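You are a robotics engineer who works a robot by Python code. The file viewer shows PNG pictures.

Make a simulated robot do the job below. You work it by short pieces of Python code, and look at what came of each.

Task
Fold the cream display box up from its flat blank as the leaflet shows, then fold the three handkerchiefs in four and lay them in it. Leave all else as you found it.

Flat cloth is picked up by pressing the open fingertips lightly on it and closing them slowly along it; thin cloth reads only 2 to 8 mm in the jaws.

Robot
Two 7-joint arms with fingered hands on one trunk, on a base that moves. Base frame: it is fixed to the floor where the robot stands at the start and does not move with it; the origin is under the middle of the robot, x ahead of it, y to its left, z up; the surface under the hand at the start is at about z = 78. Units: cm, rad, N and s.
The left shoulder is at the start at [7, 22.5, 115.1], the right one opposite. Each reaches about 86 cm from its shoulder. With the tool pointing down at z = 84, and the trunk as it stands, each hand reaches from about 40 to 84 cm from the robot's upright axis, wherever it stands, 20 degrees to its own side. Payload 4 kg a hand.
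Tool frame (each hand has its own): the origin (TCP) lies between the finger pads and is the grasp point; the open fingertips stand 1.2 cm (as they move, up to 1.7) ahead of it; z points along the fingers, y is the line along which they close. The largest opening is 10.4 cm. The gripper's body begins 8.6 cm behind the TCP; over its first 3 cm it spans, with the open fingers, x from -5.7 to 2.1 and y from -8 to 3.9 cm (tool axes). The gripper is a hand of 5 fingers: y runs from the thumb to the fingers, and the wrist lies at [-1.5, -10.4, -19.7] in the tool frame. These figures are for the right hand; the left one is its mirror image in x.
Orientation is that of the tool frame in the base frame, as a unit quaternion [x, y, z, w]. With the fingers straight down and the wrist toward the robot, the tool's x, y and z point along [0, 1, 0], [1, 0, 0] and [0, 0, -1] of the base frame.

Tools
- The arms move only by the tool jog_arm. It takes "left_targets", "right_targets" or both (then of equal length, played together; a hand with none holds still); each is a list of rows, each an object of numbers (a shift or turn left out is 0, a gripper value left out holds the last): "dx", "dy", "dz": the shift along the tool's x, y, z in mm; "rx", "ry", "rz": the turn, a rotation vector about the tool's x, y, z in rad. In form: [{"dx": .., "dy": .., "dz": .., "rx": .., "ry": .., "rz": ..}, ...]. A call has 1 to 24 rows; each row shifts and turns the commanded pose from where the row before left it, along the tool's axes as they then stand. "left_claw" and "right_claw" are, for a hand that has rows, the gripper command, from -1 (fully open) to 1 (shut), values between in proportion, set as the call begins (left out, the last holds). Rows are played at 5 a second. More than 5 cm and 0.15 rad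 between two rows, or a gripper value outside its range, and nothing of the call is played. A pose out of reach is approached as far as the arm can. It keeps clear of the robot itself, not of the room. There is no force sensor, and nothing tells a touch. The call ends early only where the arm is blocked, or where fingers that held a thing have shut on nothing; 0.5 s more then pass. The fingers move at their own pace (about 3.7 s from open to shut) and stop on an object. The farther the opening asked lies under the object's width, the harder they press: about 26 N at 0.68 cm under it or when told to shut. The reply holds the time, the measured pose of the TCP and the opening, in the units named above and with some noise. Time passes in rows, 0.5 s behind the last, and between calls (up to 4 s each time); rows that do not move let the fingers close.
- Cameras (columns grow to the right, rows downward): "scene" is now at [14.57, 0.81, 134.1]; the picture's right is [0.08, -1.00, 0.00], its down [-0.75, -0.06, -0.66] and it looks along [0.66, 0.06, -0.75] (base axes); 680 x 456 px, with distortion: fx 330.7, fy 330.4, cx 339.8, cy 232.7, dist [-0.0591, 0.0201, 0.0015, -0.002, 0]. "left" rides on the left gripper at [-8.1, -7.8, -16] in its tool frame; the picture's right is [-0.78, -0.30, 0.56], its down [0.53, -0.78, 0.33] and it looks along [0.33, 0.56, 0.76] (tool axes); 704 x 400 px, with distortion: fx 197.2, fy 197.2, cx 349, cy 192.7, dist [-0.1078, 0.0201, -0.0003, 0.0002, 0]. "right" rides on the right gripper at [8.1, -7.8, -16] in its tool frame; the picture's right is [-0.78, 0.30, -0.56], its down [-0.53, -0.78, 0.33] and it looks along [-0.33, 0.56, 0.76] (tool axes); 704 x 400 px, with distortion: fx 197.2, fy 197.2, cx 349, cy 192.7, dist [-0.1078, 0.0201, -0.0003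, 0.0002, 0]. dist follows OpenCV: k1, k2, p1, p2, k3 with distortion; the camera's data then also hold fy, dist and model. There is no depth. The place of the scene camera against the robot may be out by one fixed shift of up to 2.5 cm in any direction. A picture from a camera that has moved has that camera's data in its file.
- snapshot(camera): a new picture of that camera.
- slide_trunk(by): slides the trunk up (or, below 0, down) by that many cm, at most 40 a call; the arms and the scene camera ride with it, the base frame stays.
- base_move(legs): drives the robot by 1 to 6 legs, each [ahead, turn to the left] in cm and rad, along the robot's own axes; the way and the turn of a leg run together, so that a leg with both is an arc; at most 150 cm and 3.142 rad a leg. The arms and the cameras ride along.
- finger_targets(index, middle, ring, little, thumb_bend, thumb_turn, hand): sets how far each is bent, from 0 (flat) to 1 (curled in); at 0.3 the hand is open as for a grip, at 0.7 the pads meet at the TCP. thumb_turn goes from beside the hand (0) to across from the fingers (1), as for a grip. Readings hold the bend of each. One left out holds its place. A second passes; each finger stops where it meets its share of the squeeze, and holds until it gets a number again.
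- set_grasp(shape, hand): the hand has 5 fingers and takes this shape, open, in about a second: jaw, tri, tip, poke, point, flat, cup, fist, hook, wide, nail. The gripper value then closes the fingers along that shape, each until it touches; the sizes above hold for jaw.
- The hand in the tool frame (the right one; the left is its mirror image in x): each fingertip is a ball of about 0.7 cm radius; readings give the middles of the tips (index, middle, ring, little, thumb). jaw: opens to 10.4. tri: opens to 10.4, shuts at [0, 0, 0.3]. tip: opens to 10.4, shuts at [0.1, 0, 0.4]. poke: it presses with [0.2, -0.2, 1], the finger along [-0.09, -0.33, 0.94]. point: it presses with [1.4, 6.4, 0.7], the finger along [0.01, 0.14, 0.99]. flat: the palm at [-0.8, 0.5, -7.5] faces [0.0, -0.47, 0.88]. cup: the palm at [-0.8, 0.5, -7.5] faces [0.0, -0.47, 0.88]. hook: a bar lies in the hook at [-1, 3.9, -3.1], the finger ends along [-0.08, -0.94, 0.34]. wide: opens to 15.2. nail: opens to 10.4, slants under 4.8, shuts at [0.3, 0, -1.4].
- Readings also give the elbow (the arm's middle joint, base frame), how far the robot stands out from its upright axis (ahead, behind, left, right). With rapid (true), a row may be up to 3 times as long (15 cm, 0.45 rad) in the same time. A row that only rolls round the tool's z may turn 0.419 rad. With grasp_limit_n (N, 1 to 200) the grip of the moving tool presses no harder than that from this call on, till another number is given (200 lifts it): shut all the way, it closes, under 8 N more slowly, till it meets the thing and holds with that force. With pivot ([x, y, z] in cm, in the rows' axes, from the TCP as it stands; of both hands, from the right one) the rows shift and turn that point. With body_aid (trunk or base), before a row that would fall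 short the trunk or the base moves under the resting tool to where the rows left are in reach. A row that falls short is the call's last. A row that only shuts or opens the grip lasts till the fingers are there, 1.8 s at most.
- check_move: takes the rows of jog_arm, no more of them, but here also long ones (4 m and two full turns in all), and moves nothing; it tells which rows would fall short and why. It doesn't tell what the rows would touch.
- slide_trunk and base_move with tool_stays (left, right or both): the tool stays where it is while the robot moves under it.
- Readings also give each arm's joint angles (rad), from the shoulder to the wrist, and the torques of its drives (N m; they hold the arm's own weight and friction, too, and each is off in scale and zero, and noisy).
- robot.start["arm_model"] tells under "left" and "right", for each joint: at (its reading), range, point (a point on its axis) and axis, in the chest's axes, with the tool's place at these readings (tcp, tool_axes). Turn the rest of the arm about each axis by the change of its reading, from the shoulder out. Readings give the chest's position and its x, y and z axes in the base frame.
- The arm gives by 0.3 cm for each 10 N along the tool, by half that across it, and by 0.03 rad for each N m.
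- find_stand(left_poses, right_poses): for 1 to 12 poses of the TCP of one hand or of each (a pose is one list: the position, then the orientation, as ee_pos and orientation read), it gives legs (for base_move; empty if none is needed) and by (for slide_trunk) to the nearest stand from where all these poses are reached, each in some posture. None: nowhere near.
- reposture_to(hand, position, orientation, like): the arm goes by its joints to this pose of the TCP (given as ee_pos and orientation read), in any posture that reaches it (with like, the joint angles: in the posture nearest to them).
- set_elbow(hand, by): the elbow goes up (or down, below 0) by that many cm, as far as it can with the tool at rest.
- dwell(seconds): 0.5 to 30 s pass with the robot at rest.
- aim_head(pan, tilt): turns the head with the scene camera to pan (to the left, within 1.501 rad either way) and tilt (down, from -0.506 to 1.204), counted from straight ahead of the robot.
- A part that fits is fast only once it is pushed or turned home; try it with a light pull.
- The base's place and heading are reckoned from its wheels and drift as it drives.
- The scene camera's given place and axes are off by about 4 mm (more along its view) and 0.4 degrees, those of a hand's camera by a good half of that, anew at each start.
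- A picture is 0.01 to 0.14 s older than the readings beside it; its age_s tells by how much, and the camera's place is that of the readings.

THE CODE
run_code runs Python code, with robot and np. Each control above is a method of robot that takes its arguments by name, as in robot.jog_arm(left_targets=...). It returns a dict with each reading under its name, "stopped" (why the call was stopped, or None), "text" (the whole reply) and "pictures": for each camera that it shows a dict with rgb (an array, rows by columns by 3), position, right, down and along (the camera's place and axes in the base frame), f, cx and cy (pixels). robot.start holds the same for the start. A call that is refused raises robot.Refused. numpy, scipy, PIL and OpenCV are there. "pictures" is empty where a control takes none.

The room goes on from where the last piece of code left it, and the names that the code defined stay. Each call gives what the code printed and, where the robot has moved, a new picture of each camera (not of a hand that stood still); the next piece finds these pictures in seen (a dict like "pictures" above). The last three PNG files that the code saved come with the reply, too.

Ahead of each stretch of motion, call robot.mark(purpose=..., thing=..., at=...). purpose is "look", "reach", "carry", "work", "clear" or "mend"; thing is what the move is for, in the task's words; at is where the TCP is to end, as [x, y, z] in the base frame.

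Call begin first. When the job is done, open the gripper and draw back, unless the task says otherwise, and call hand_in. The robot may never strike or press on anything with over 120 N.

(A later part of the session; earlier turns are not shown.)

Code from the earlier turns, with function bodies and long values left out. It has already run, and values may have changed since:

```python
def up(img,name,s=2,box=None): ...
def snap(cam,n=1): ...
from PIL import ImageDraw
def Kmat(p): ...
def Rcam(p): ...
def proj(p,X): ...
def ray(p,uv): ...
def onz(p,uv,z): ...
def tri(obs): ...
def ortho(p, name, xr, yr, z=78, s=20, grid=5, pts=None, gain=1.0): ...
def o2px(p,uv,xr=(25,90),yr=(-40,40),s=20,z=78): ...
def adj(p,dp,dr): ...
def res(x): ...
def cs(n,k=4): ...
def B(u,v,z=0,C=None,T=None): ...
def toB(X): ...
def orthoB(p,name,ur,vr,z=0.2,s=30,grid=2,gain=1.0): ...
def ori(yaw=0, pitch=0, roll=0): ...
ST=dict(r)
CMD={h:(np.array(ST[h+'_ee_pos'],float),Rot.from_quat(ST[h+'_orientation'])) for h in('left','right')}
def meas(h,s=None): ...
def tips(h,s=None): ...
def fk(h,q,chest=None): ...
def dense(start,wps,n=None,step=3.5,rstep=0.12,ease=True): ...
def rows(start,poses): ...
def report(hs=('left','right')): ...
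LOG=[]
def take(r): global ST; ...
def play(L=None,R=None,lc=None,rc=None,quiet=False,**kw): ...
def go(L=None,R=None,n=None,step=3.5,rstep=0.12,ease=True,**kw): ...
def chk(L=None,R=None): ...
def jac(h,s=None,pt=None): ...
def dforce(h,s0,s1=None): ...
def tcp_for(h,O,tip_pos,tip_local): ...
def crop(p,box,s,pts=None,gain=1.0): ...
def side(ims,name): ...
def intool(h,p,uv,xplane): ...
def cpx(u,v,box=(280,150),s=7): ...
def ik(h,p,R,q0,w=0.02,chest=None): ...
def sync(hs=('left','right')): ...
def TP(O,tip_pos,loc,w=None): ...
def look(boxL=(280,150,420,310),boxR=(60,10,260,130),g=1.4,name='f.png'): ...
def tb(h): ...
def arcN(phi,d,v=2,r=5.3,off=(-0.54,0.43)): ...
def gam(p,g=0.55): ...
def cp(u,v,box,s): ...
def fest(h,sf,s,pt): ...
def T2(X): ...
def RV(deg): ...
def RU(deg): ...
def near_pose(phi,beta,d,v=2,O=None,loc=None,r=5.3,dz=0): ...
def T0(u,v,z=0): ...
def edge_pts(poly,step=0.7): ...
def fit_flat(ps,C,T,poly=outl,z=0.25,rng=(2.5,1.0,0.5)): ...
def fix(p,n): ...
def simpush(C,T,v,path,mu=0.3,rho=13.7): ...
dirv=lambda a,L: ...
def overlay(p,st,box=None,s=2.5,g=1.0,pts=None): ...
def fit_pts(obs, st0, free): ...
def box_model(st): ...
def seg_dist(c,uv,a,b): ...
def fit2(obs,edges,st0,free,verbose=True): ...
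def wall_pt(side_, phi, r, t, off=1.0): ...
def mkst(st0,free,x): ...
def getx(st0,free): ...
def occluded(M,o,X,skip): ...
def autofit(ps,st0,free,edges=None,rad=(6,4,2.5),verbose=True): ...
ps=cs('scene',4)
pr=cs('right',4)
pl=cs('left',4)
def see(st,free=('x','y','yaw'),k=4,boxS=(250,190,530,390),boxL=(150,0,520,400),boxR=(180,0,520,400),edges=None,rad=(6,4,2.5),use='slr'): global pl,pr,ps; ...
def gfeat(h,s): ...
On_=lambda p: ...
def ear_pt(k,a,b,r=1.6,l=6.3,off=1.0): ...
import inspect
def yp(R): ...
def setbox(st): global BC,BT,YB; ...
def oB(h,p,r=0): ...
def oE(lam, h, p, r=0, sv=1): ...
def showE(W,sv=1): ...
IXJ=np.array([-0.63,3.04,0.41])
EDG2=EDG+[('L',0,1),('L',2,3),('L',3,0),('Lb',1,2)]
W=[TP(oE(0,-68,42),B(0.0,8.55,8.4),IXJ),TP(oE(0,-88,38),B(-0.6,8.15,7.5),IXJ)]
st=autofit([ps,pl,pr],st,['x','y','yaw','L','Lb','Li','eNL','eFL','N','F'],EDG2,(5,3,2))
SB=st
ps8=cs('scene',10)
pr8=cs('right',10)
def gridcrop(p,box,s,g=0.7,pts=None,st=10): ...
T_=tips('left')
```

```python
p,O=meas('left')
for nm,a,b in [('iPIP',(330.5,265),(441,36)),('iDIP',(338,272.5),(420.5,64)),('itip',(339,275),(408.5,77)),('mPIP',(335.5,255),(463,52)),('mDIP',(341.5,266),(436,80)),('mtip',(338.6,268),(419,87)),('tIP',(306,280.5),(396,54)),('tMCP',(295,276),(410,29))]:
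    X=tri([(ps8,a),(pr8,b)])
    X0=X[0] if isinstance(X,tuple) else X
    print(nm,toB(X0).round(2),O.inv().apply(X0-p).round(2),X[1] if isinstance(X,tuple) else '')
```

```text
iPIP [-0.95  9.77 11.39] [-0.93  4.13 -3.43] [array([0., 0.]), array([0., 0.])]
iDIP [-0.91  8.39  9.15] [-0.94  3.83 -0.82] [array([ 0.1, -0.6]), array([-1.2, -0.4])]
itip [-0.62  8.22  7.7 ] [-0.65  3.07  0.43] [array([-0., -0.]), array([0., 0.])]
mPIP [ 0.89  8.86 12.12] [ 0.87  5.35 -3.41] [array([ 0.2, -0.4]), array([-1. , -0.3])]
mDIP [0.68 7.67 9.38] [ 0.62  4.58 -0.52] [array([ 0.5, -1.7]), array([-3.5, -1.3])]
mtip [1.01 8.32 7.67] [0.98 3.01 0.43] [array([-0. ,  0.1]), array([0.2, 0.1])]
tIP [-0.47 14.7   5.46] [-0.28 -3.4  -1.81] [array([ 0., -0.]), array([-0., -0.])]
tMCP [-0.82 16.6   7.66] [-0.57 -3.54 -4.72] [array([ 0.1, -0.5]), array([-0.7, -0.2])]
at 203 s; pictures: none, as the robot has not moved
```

```python
def jaw(w):
    y=w/2+0.75
    return np.array([0,-y-0.05,0.3]),np.array([-0.62,y,0.38])
th8,ix8=jaw(8.06)
W=[TP(oE(0,-90,40),B(-0.6,6.0,8.6),ix8)]
robot.mark(purpose='work',thing='left inner wall of the cream display box',at=list(map(float,W[-1][0])))
go(L=W,n=6,lc=-0.55)
print(ST['left_fingertips']);print(tb('left'))
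SB.update(L=101,Lb=25,Li=25)
def lookL(st,free=('L','Lb','Li'),bl=(280,130,470,320)):
    global ps,pr,pl
    ps=cs('scene',6);pr=cs('right',6);pl=cs('left',6)
    if free: st=autofit([ps,pl,pr],st,list(free),EDG2,(5,3,2))
    T_=tips('left')
    side([overlay(ps,st,(290,220,390,340),5.5,0.7,T_),overlay(pl,st,bl,3.4,0.8,T_),overlay(pr,st,(290,0,490,170),3.5,0.6,T_)],'c.png')
    for k in('L','Li'): print(k,np.array([toB(x) for x in box_model(st)[k][1:3]]).round(2).tolist())
    return st
SB=lookL(SB)
```

```text
left pos [33.22  6.68 83.84] err [0.01 0.1  0.02] rot err [ 0.003 -0.003  0.002] w 8.1 jaw bend [0.39, 0.38, 0.39, 0.42, 0.39, 0.99]
   q [0.686, 0.611, -1.068, 1.384, -0.801, 0.888, 1.492] tq [12.66, 1.93, 5.55, 4.98, 0.73, 0.03, 0.13] elbow [5.1, 41.0, 99.6]
[[-0.55, 4.82, 0.37], [1.12, 4.76, 0.42], [2.81, 4.78, -0.02], [4.2, 4.46, -1.35], [-0.03, -4.9, 0.26]]
[[-0.5   6.06  8.64]
 [ 1.17  6.08  8.57]
 [ 2.86  6.35  8.93]
 [ 4.24  7.45  9.75]
 [ 0.02 13.6   2.5 ]]
{'L': 105.09, 'Lb': 35.91, 'Li': 12.77} med 0.43 {'F': 27, 'N': 23, 'eFR': 6, 'eNL': 7, 'eNR': 26, 'Li': 46, 'Ri': 26, 's-1-1': 3, 'L': 30, 'Lb': 14, 'eFL': 4}
L [[8.81, 10.1, 5.42], [-8.19, 10.22, 5.42]]
Li [[8.17, 5.02, 8.08], [-7.63, 5.14, 8.08]]
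at 205 s; pictures: scene, left, c.png
```

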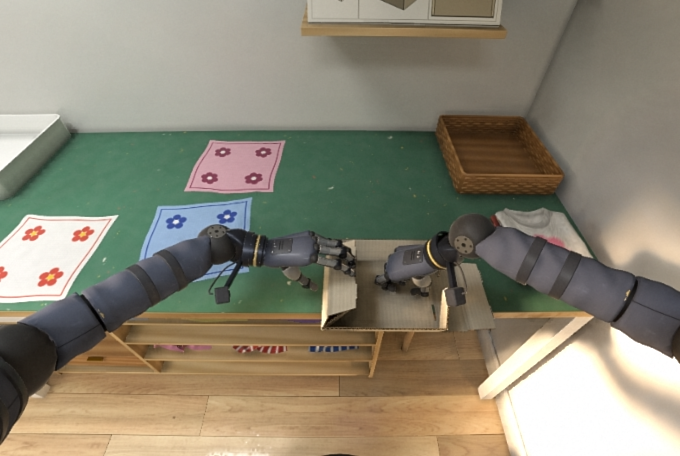

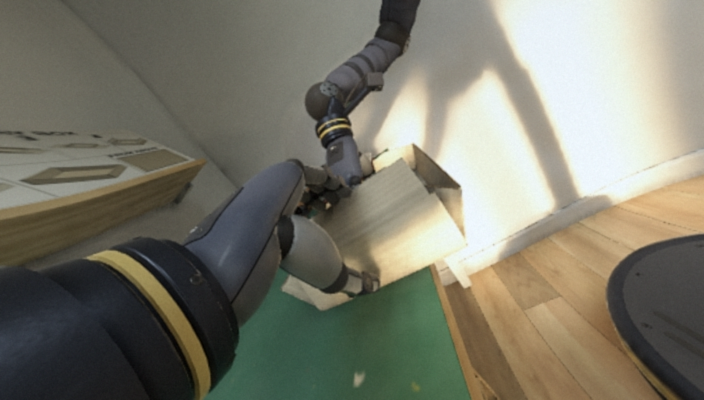

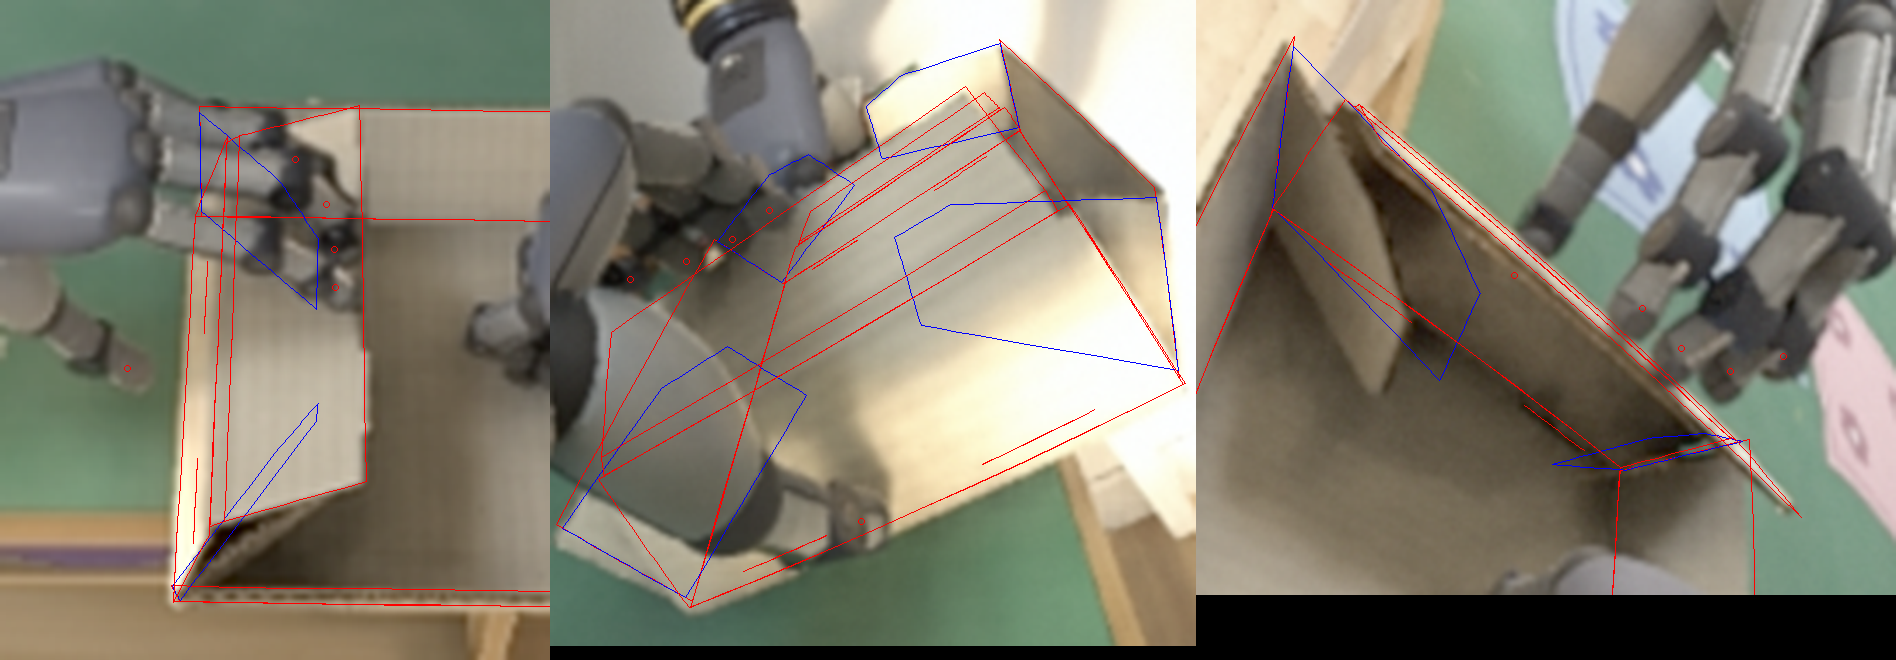

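```python
th8=np.array([-0.03,-4.9,0.26]);ix8=np.array([-0.55,4.8,0.38])
O=oE(0,-90,41)
robot.mark(purpose='work',thing='left inner wall of the cream display box',at=list(map(float,TP(O,B(-0.6,6.0,8.6),ix8)[0])))
P=[(5.5,8.8),(5.0,8.85),(4.8,8.75),(4.8,8.65),(4.85,8.62),(5.2,8.62),(5.6,8.62),(5.95,8.6)]
play(L=[TP(O,B(-0.6,v,z),ix8) for v,z in P])
print(ST['left_fingertips']);print(tb('left'))
SB.update(L=95,Lb=30,Li=30)
SB=lookL(SB)
```

```text
left pos [33.18  6.42 83.8 ] err [ 0.03 -0.07  0.06] rot err [ 0.003 -0.004  0.003] w 7.94 jaw bend [0.39, 0.39, 0.39, 0.38, 0.4, 0.98]
   q [0.661, 0.597, -1.037, 1.375, -0.808, 0.906, 1.484] tq [11.84, 3.77, 5.34, 4.17, 0.62, 0.16, 0.2] elbow [4.9, 40.6, 99.0]
[[-0.55, 4.82, 0.37], [1.12, 4.76, 0.42], [2.81, 4.78, -0.02], [4.29, 4.98, -1.47], [-0.02, -4.79, 0.32]]
[[-0.58  5.86  8.67]
 [ 1.09  5.88  8.6 ]
 [ 2.78  6.15  8.95]
 [ 4.25  6.96 10.19]
 [-0.04 13.16  2.43]]
{'L': 87.7, 'Lb': 60.49, 'Li': 4.36} med 0.5 {'F': 28, 'N': 41, 'eFR': 7, 'eNR': 18, 'Li': 16, 'Ri': 27, 's-1-1': 4, 'Lb': 8, 'eFL': 1, 'eNL': 2, 'L': 6}
L [[8.82, 11.7, 5.6], [-8.18, 11.83, 5.6]]
Li [[8.18, 6.63, 8.29], [-7.62, 6.74, 8.29]]
at 207 s; pictures: scene, c.png
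```

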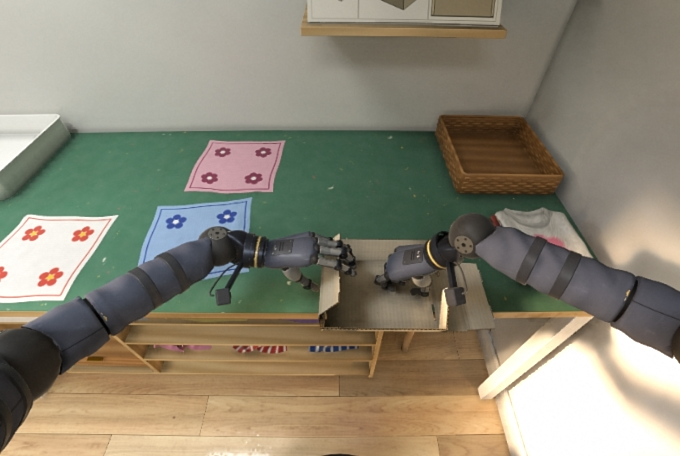

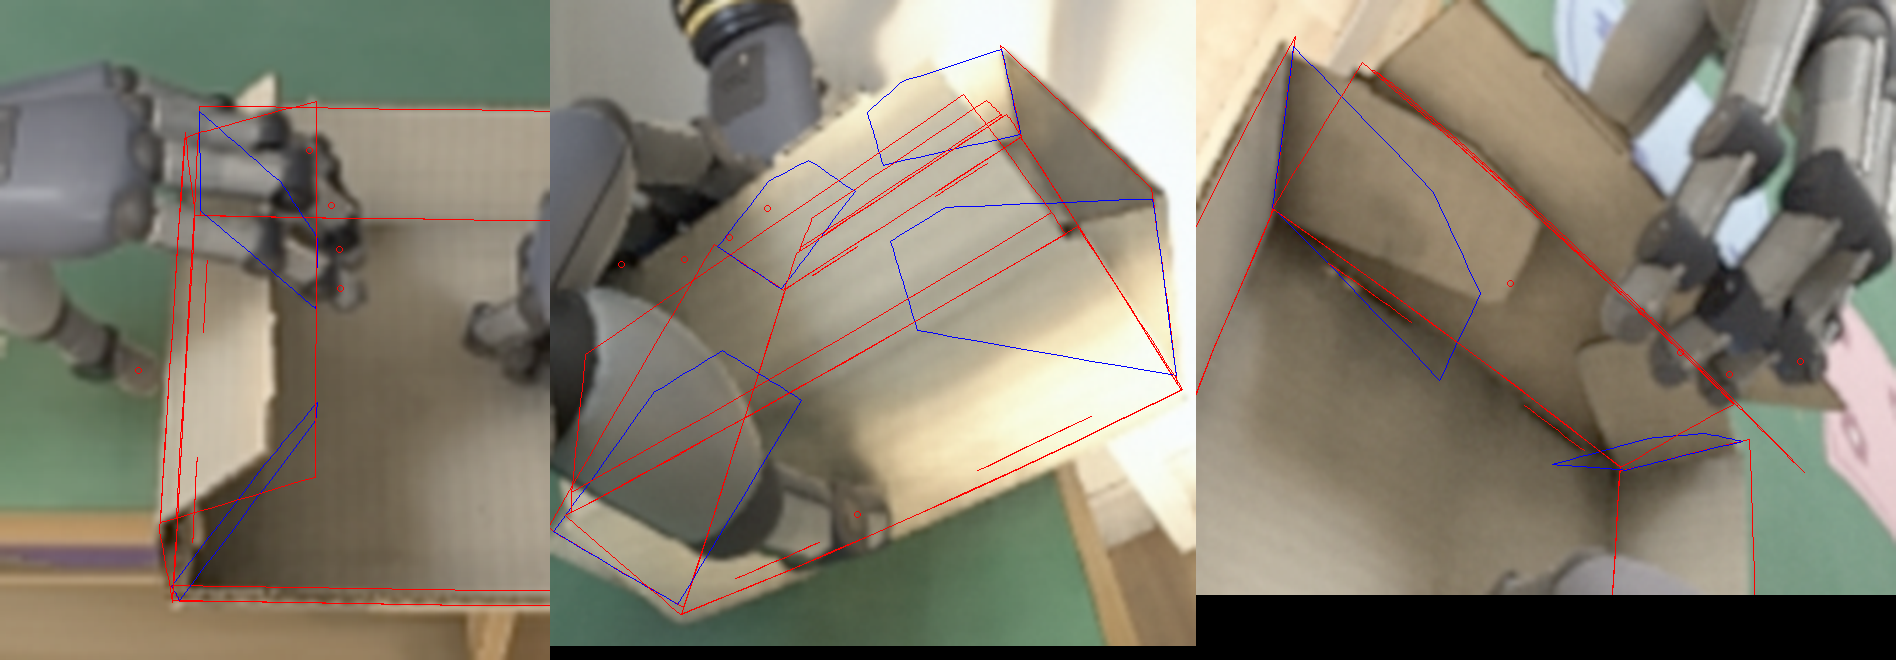

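```python
st=dict(SB);st.update(L=82,Lb=22,Li=22,eNL=97,eFL=92,N=73,F=73)
st=lookL(st,('x','y','yaw','L','Lb','Li','eNL','eFL','N','F'))
side([gridcrop(ps,(270,215,360,340),7,pts=tips('left')),gridcrop(pr,(300,0,490,150),6,pts=tips('left'))],'d.png')
```

```text
{'x': 34.74, 'y': -3.19, 'yaw': 7.38, 'L': 85.94, 'Lb': 18.77, 'Li': 28.0, 'eNL': 102.83, 'eFL': 95.13, 'N': 67.7, 'F': 70.15} med 0.43 {'F': 27, 'N': 53, 'eFR': 4, 'eNL': 11, 'eNR': 20, 'Li': 29, 'Ri': 27, 's-1-1': 5, 'Lb': 11, 'eFL': 1, 'L': 7}
L [[8.8, 11.85, 5.59], [-8.2, 11.95, 5.59]]
Li [[8.17, 8.23, 9.96], [-7.63, 8.32, 9.96]]
at 207 s; pictures: c.png, d.png
```

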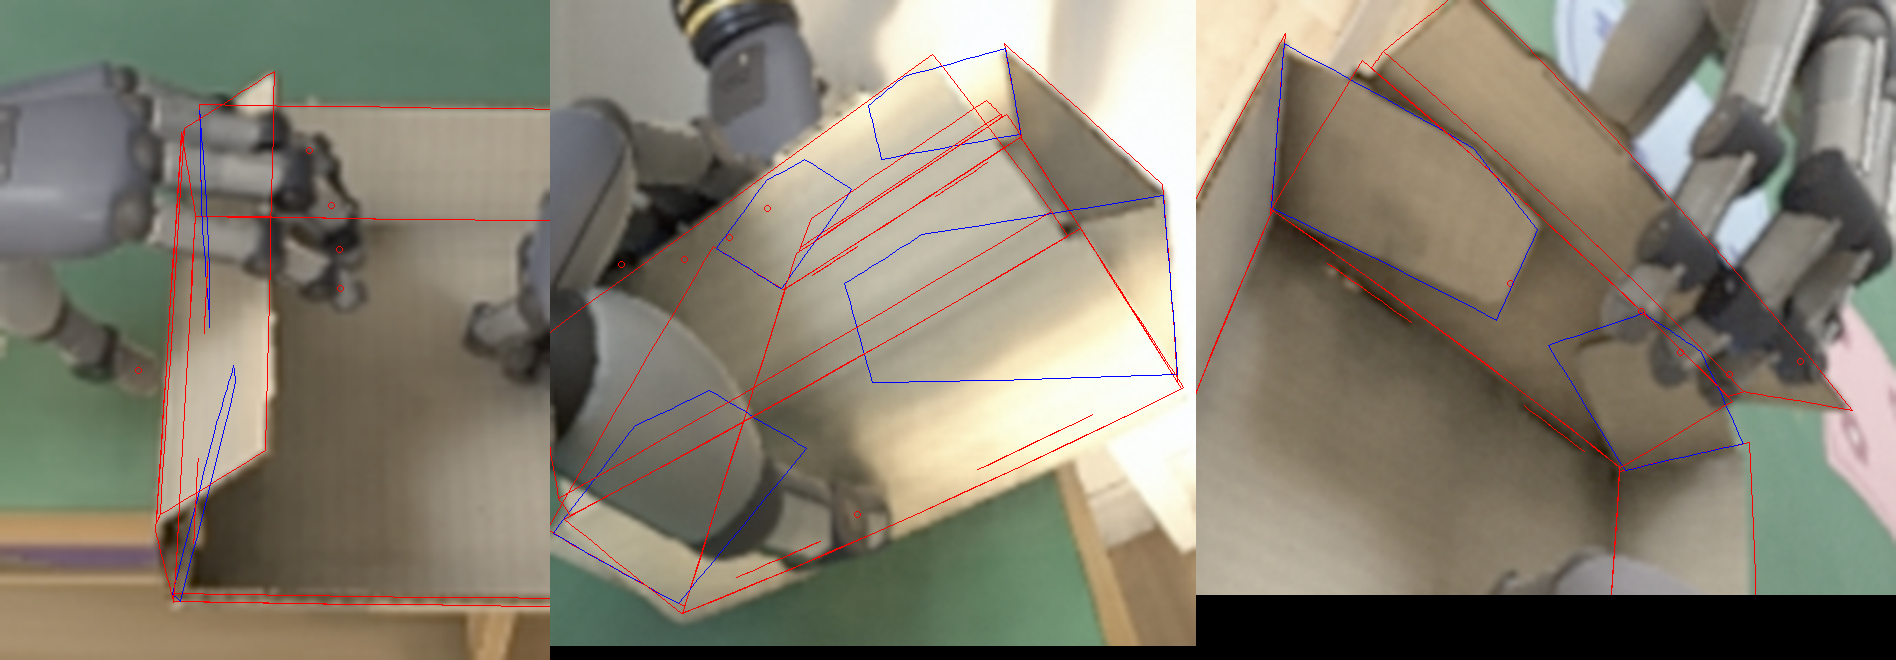

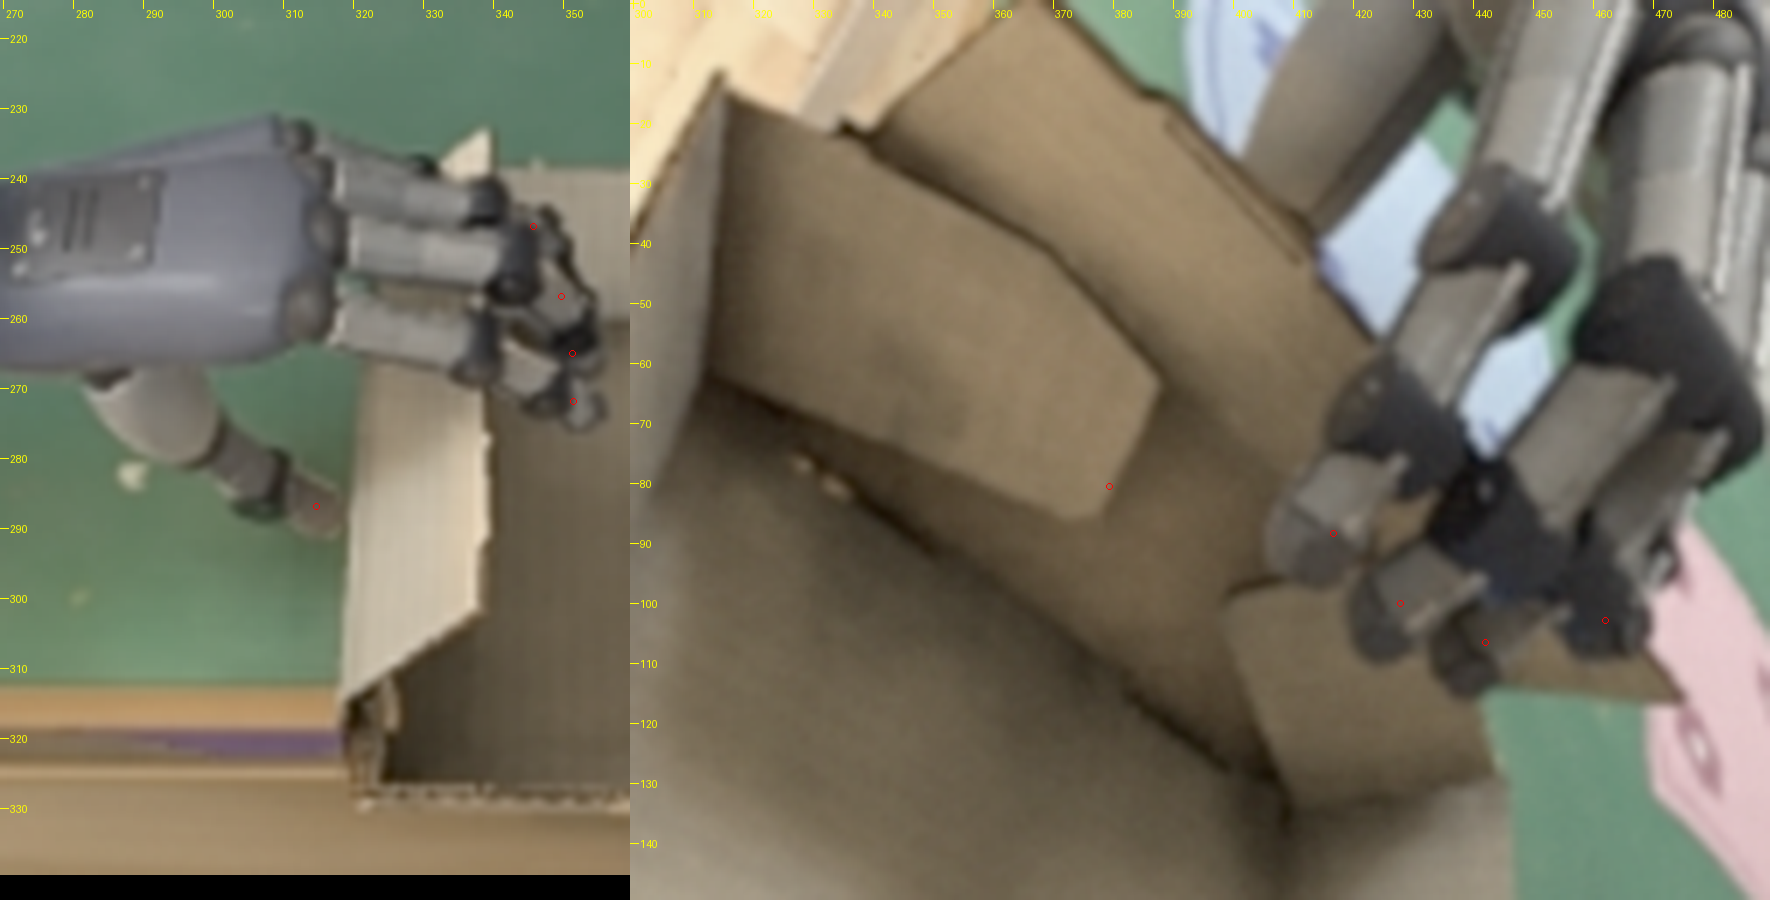

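```python
SB=st
robot.mark(purpose='mend',thing='left inner wall of the cream display box',at=list(map(float,CMD['left'][0])))
take(robot.finger_targets(index=0.08,middle=0.08,ring=0.08,little=0.08,hand='left'))
print(ST['left_bend'],ST['left_fingertips']);print(tb('left'))
st=dict(SB);st.update(L=78,Lb=18,Li=18)
st=lookL(st,('L','Lb','Li'))
side([gridcrop(ps,(270,205,380,340),7,pts=tips('left')),gridcrop(pr,(300,0,520,150),5,pts=tips('left'))],'d.png')
```

```text
[0.07, 0.08, 0.08, 0.09, 0.11, 1.0] [[-0.92, 8.85, -1.58], [1.06, 9.46, -0.91], [3.14, 8.93, -1.46], [5.23, 7.05, -3.07], [-0.02, -5.03, 0.16]]
[[-0.93  4.09 12.68]
 [ 1.05  3.2  12.57]
 [ 3.13  3.97 12.64]
 [ 5.21  6.45 12.62]
 [-0.08 13.46  2.29]]
{'L': 68.05, 'Lb': 50.3, 'Li': -10.83} med 0.46 {'F': 23, 'N': 59, 'eFL': 3, 'eFR': 4, 'eNR': 19, 'Li': 8, 'Ri': 27, 's-1-1': 5, 'L': 7, 'Lb': 10, 'eNL': 3}
L [[8.81, 13.47, 5.21], [-8.19, 13.57, 5.21]]
Li [[8.19, 11.63, 10.65], [-7.61, 11.73, 10.65]]
at 209 s; pictures: scene, left, c.png, d.png
```

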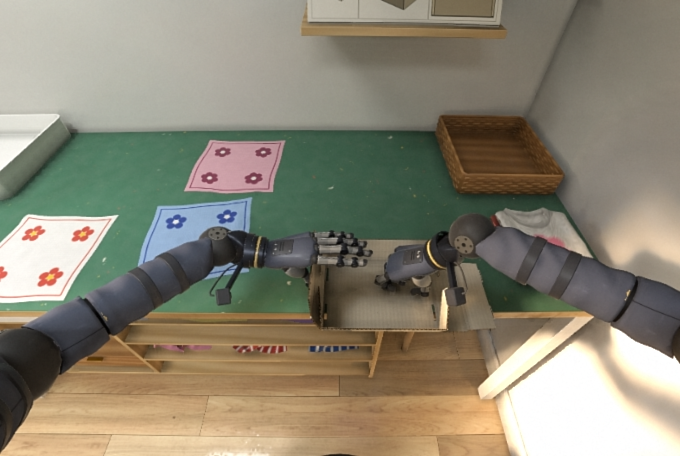

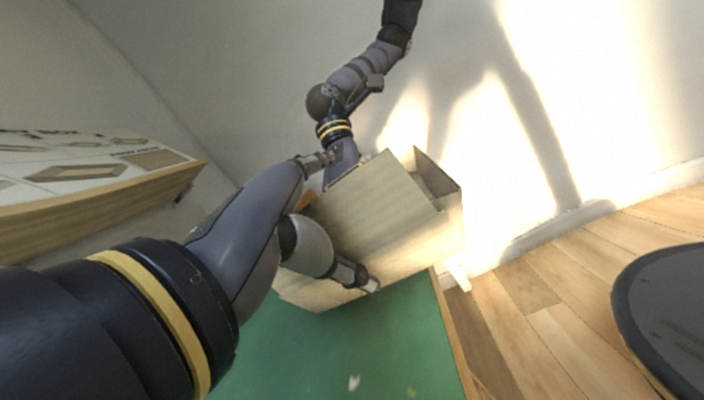

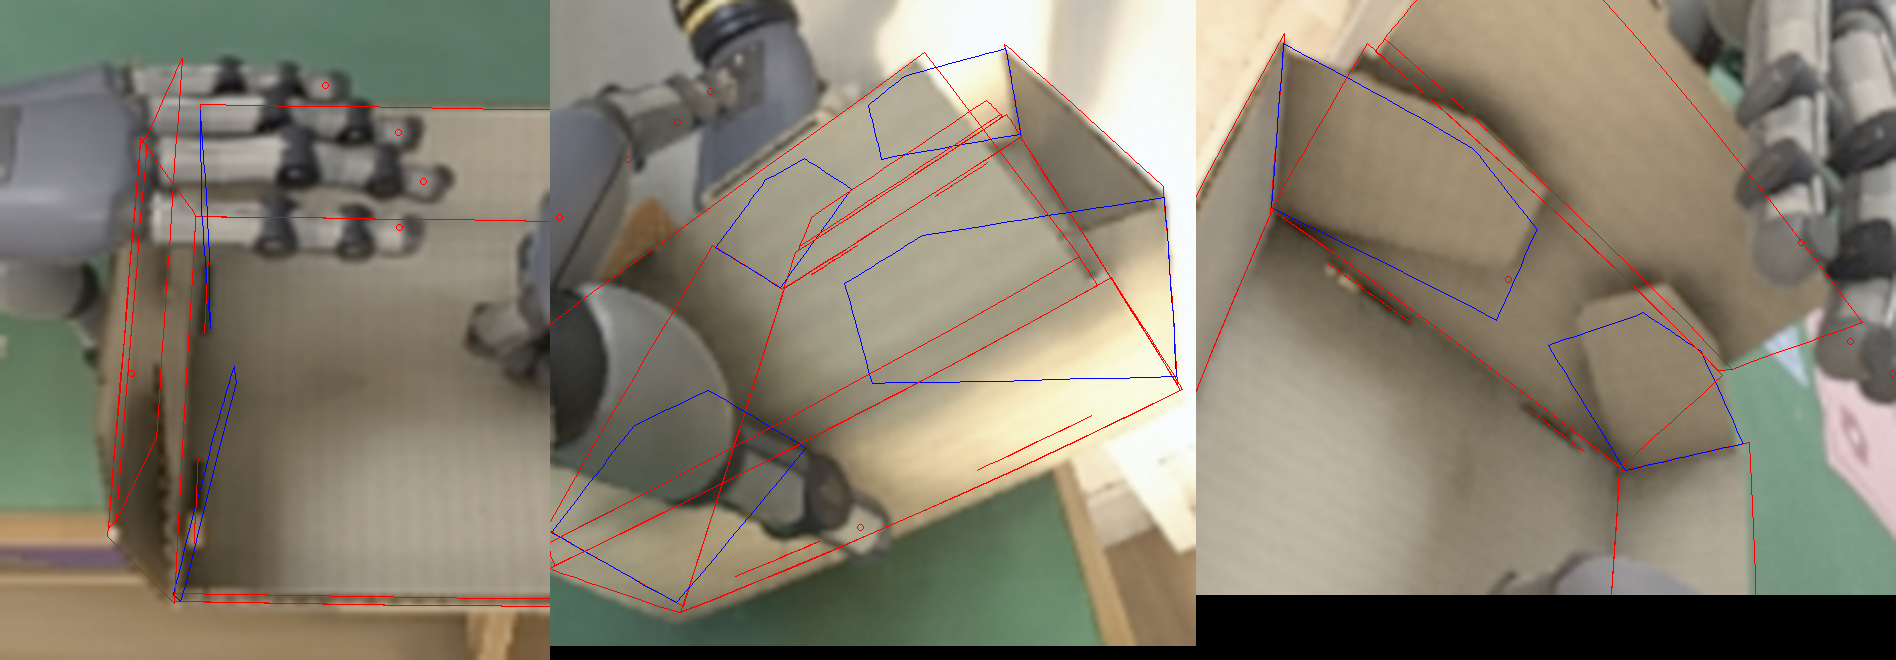

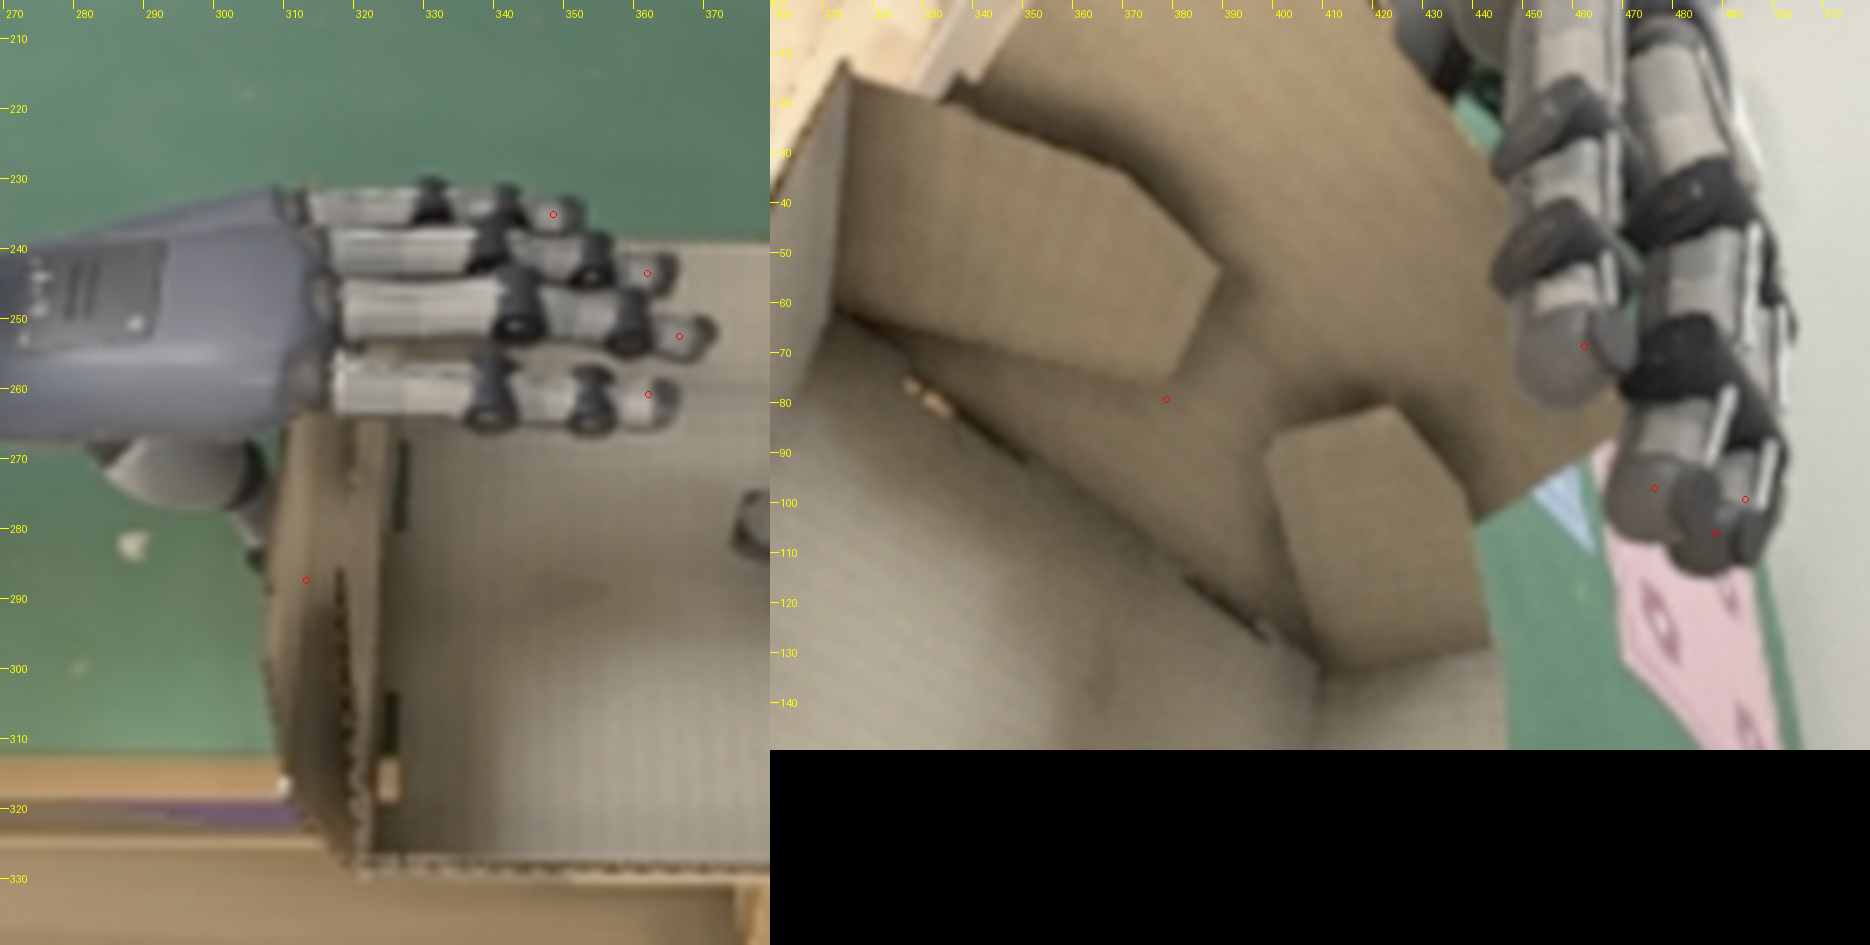

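```python
O=CMD['left'][1]; thN=np.array(ST['left_fingertips'][4])
W=[TP(O,B(-0.1,13.4,3.4),thN),TP(O,B(-0.1,12.5,3.5),thN),TP(O,B(-0.1,12.15,2.8),thN),TP(O,B(-0.1,12.05,1.8),thN)]
robot.mark(purpose='mend',thing='left inner wall of the cream display box',at=list(map(float,W[-1][0])))
go(L=W,step=1.0,quiet=True)
print(ST['left_bend'],tb('left')[4])
take(robot.finger_targets(index=0.2,middle=0.2,ring=0.2,little=0.14,hand='left'))
print(ST['left_bend'],ST['left_fingertips']);print(tb('left'))
st=dict(SB);st.update(L=86,Lb=20,Li=20,eNL=90,eFL=88)
st=lookL(st,('L','Lb','Li'))
side([gridcrop(ps,(270,205,380,340),7,pts=tips('left')),gridcrop(pr,(300,0,520,150),5,pts=tips('left'))],'d.png')
```

```text
[0.07, 0.08, 0.08, 0.09, 0.1, 1.0] [-0.03 12.44  1.66]
[0.2, 0.2, 0.2, 0.14, 0.05, 1.0] [[-0.85, 7.08, -0.31], [1.1, 7.57, 0.12], [2.9, 7.33, -0.55], [4.95, 6.82, -2.68], [-0.03, -5.41, 0.21]]
[[-0.87  3.29 10.01]
 [ 1.08  2.65 10.  ]
 [ 2.88  3.27 10.35]
 [ 4.92  5.05 11.63]
 [-0.12 12.46  1.51]]
{'L': 84.15, 'Lb': 59.73, 'Li': -35.59} med 0.43 {'F': 26, 'N': 53, 'eFR': 5, 'eNL': 7, 'eNR': 19, 'Li': 22, 'Ri': 27, 's-1-1': 5, 'Lb': 15, 'eFL': 1, 'L': 10}
L [[8.8, 12.01, 5.57], [-8.2, 12.12, 5.57]]
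Li [[8.18, 9.89, 10.8], [-7.62, 9.99, 10.8]]
at 211 s; pictures: scene, left, c.png, d.png
```

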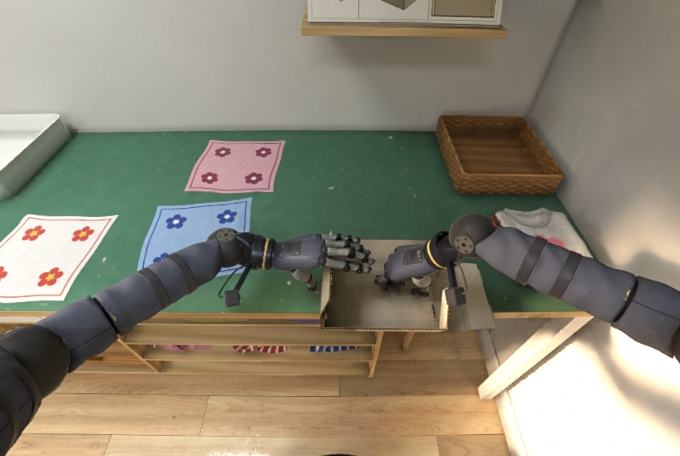

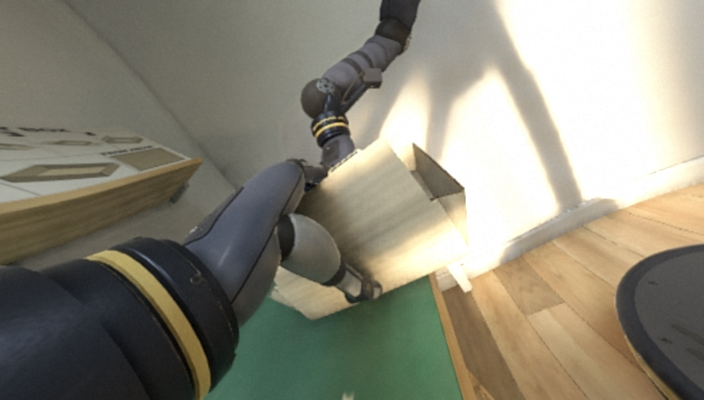

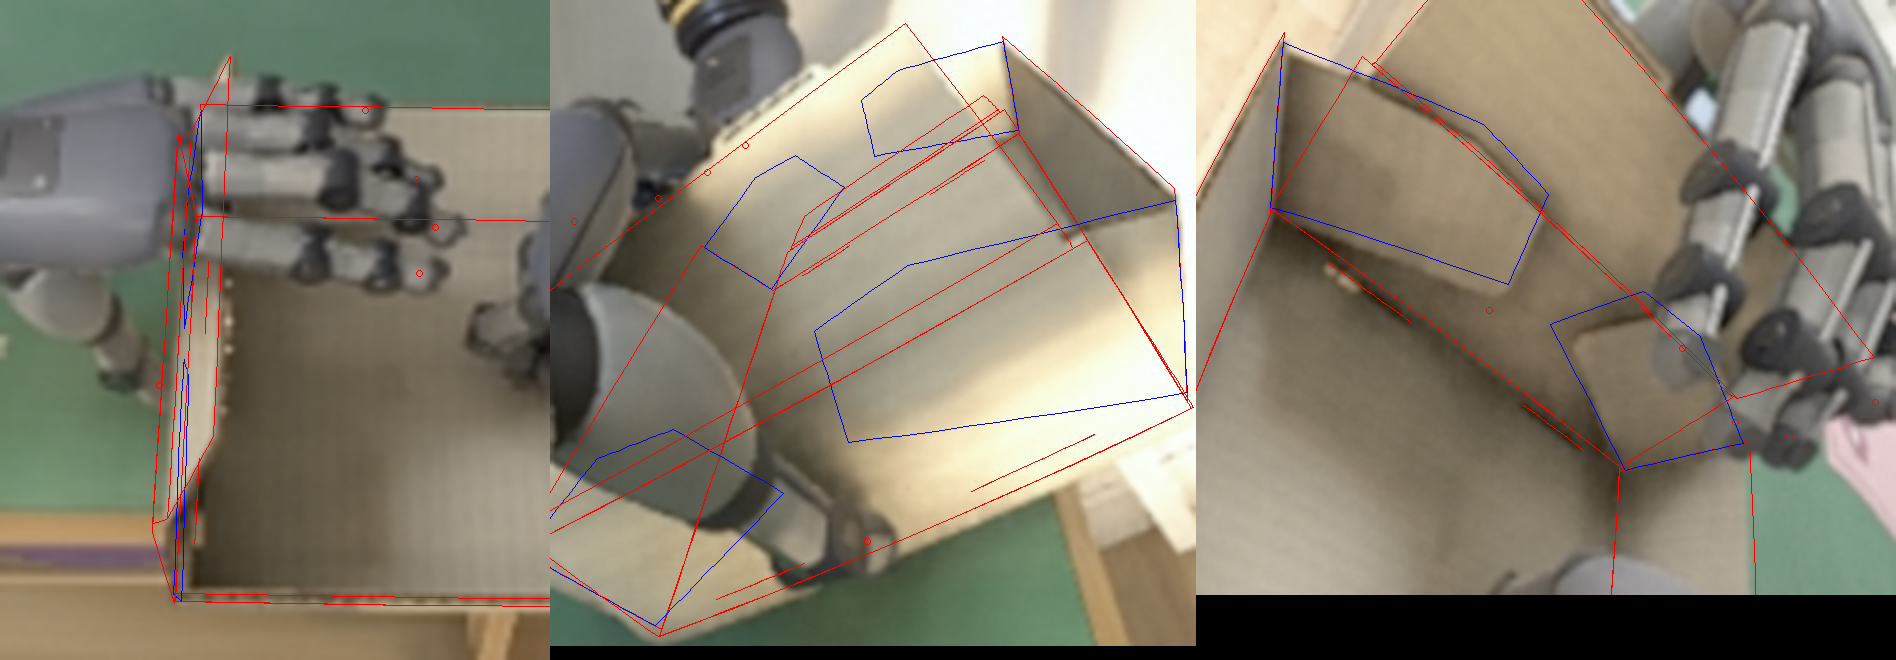

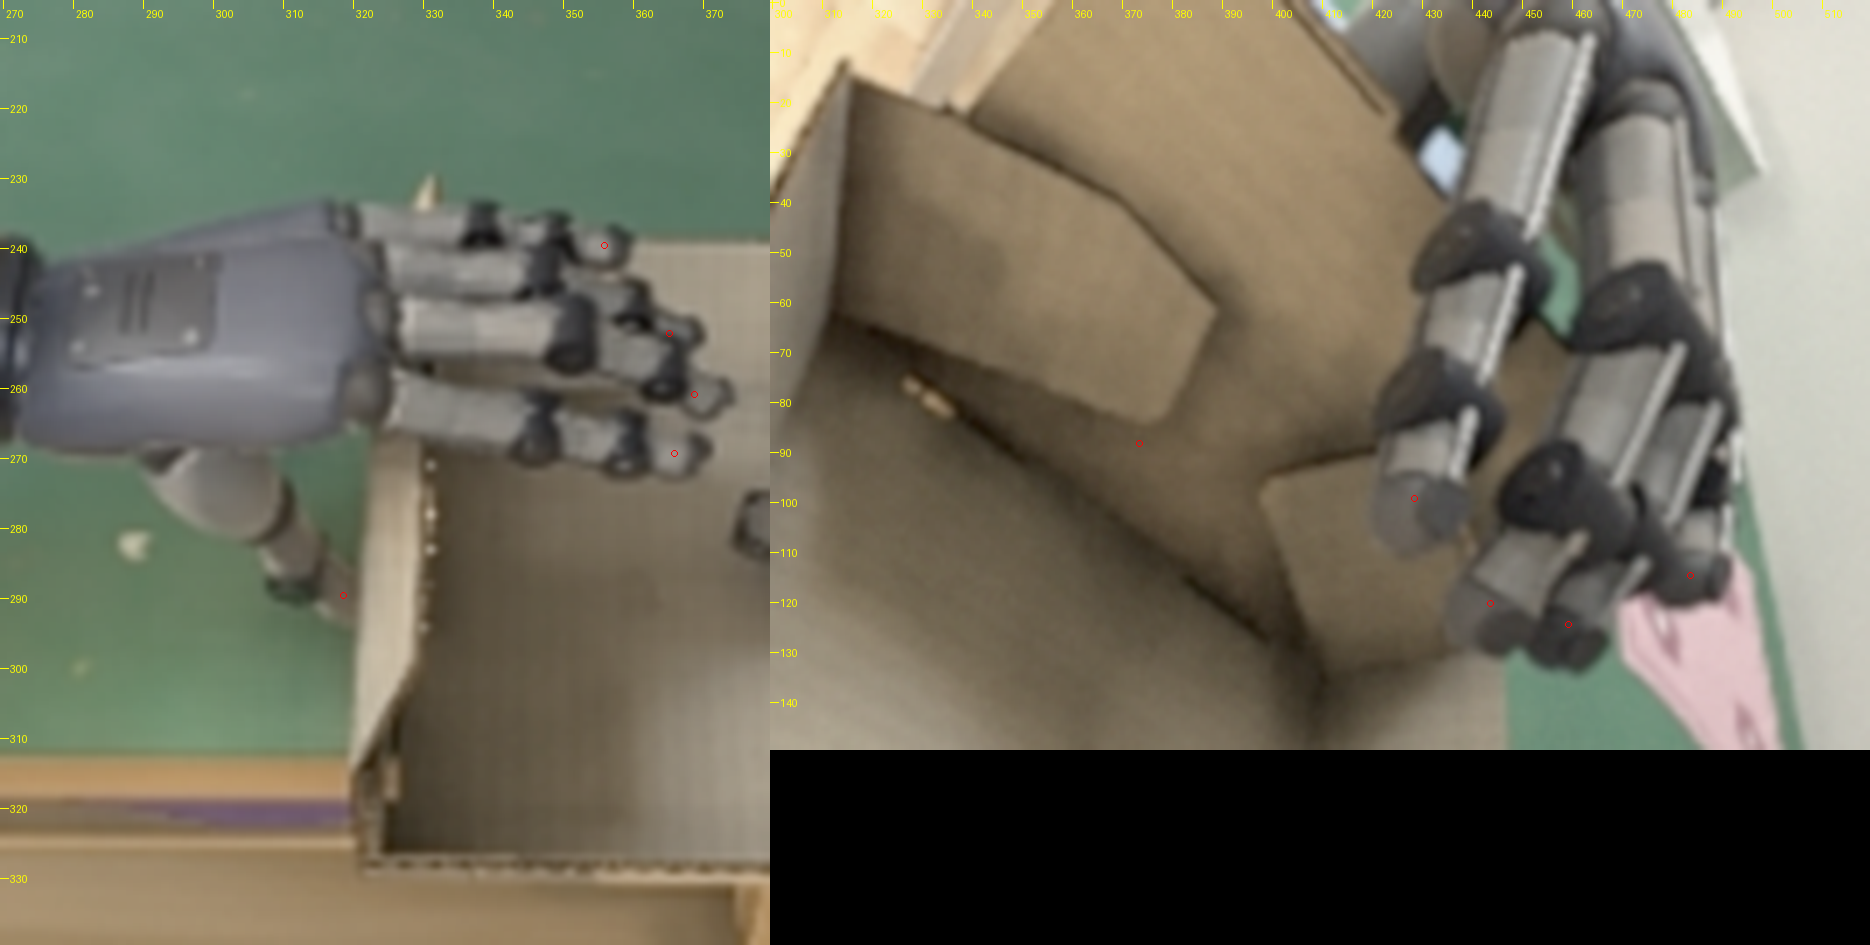

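```python
O=CMD['left'][1]; p0=CMD['left'][0]
def dB(du,dv,dz): return B(du,dv,dz)-B(0,0,0)
W=[(p0+dB(0,-0.15,-0.35),O),(p0+dB(0,-0.55,-0.6),O)]
robot.mark(purpose='work',thing='left inner wall of the cream display box',at=list(map(float,W[-1][0])))
go(L=W,n=3)
print(ST['left_bend'],tb('left')[4])
st=dict(SB);st.update(L=88,Lb=16,Li=16,eNL=90,eFL=88)
st=lookL(st,('L','Lb','Li'))
side([gridcrop(ps,(270,205,380,340),7,pts=tips('left')),gridcrop(pr,(300,0,520,150),5,pts=tips('left'))],'d.png')
```

```text
left pos [33.44  4.9  82.78] err [0.05 0.41 0.16] rot err [0.013 0.005 0.007] w 11.04 fingers bend [0.22, 0.2, 0.2, 0.14, 0.06, 0.99]
   q [0.67, 0.557, -1.063, 1.349, -0.829, 0.876, 1.492] tq [11.94, -2.63, 4.34, 6.09, 1.09, -0.21, 0.05] elbow [5.6, 39.5, 98.6]
[0.22, 0.2, 0.2, 0.14, 0.06, 0.99] [-0.07 12.46  1.06]
{'L': 85.67, 'Lb': 39.1, 'Li': -16.39} med 0.42 {'F': 23, 'N': 52, 'eFR': 5, 'eNL': 8, 'eNR': 16, 'Li': 25, 'Ri': 27, 's-1-1': 5, 'Lb': 15, 'eFL': 1, 'L': 8}
L [[8.8, 11.87, 5.58], [-8.2, 11.98, 5.58]]
Li [[8.18, 9.9, 10.96], [-7.62, 9.99, 10.96]]
at 212 s; pictures: scene, left, c.png, d.png
```

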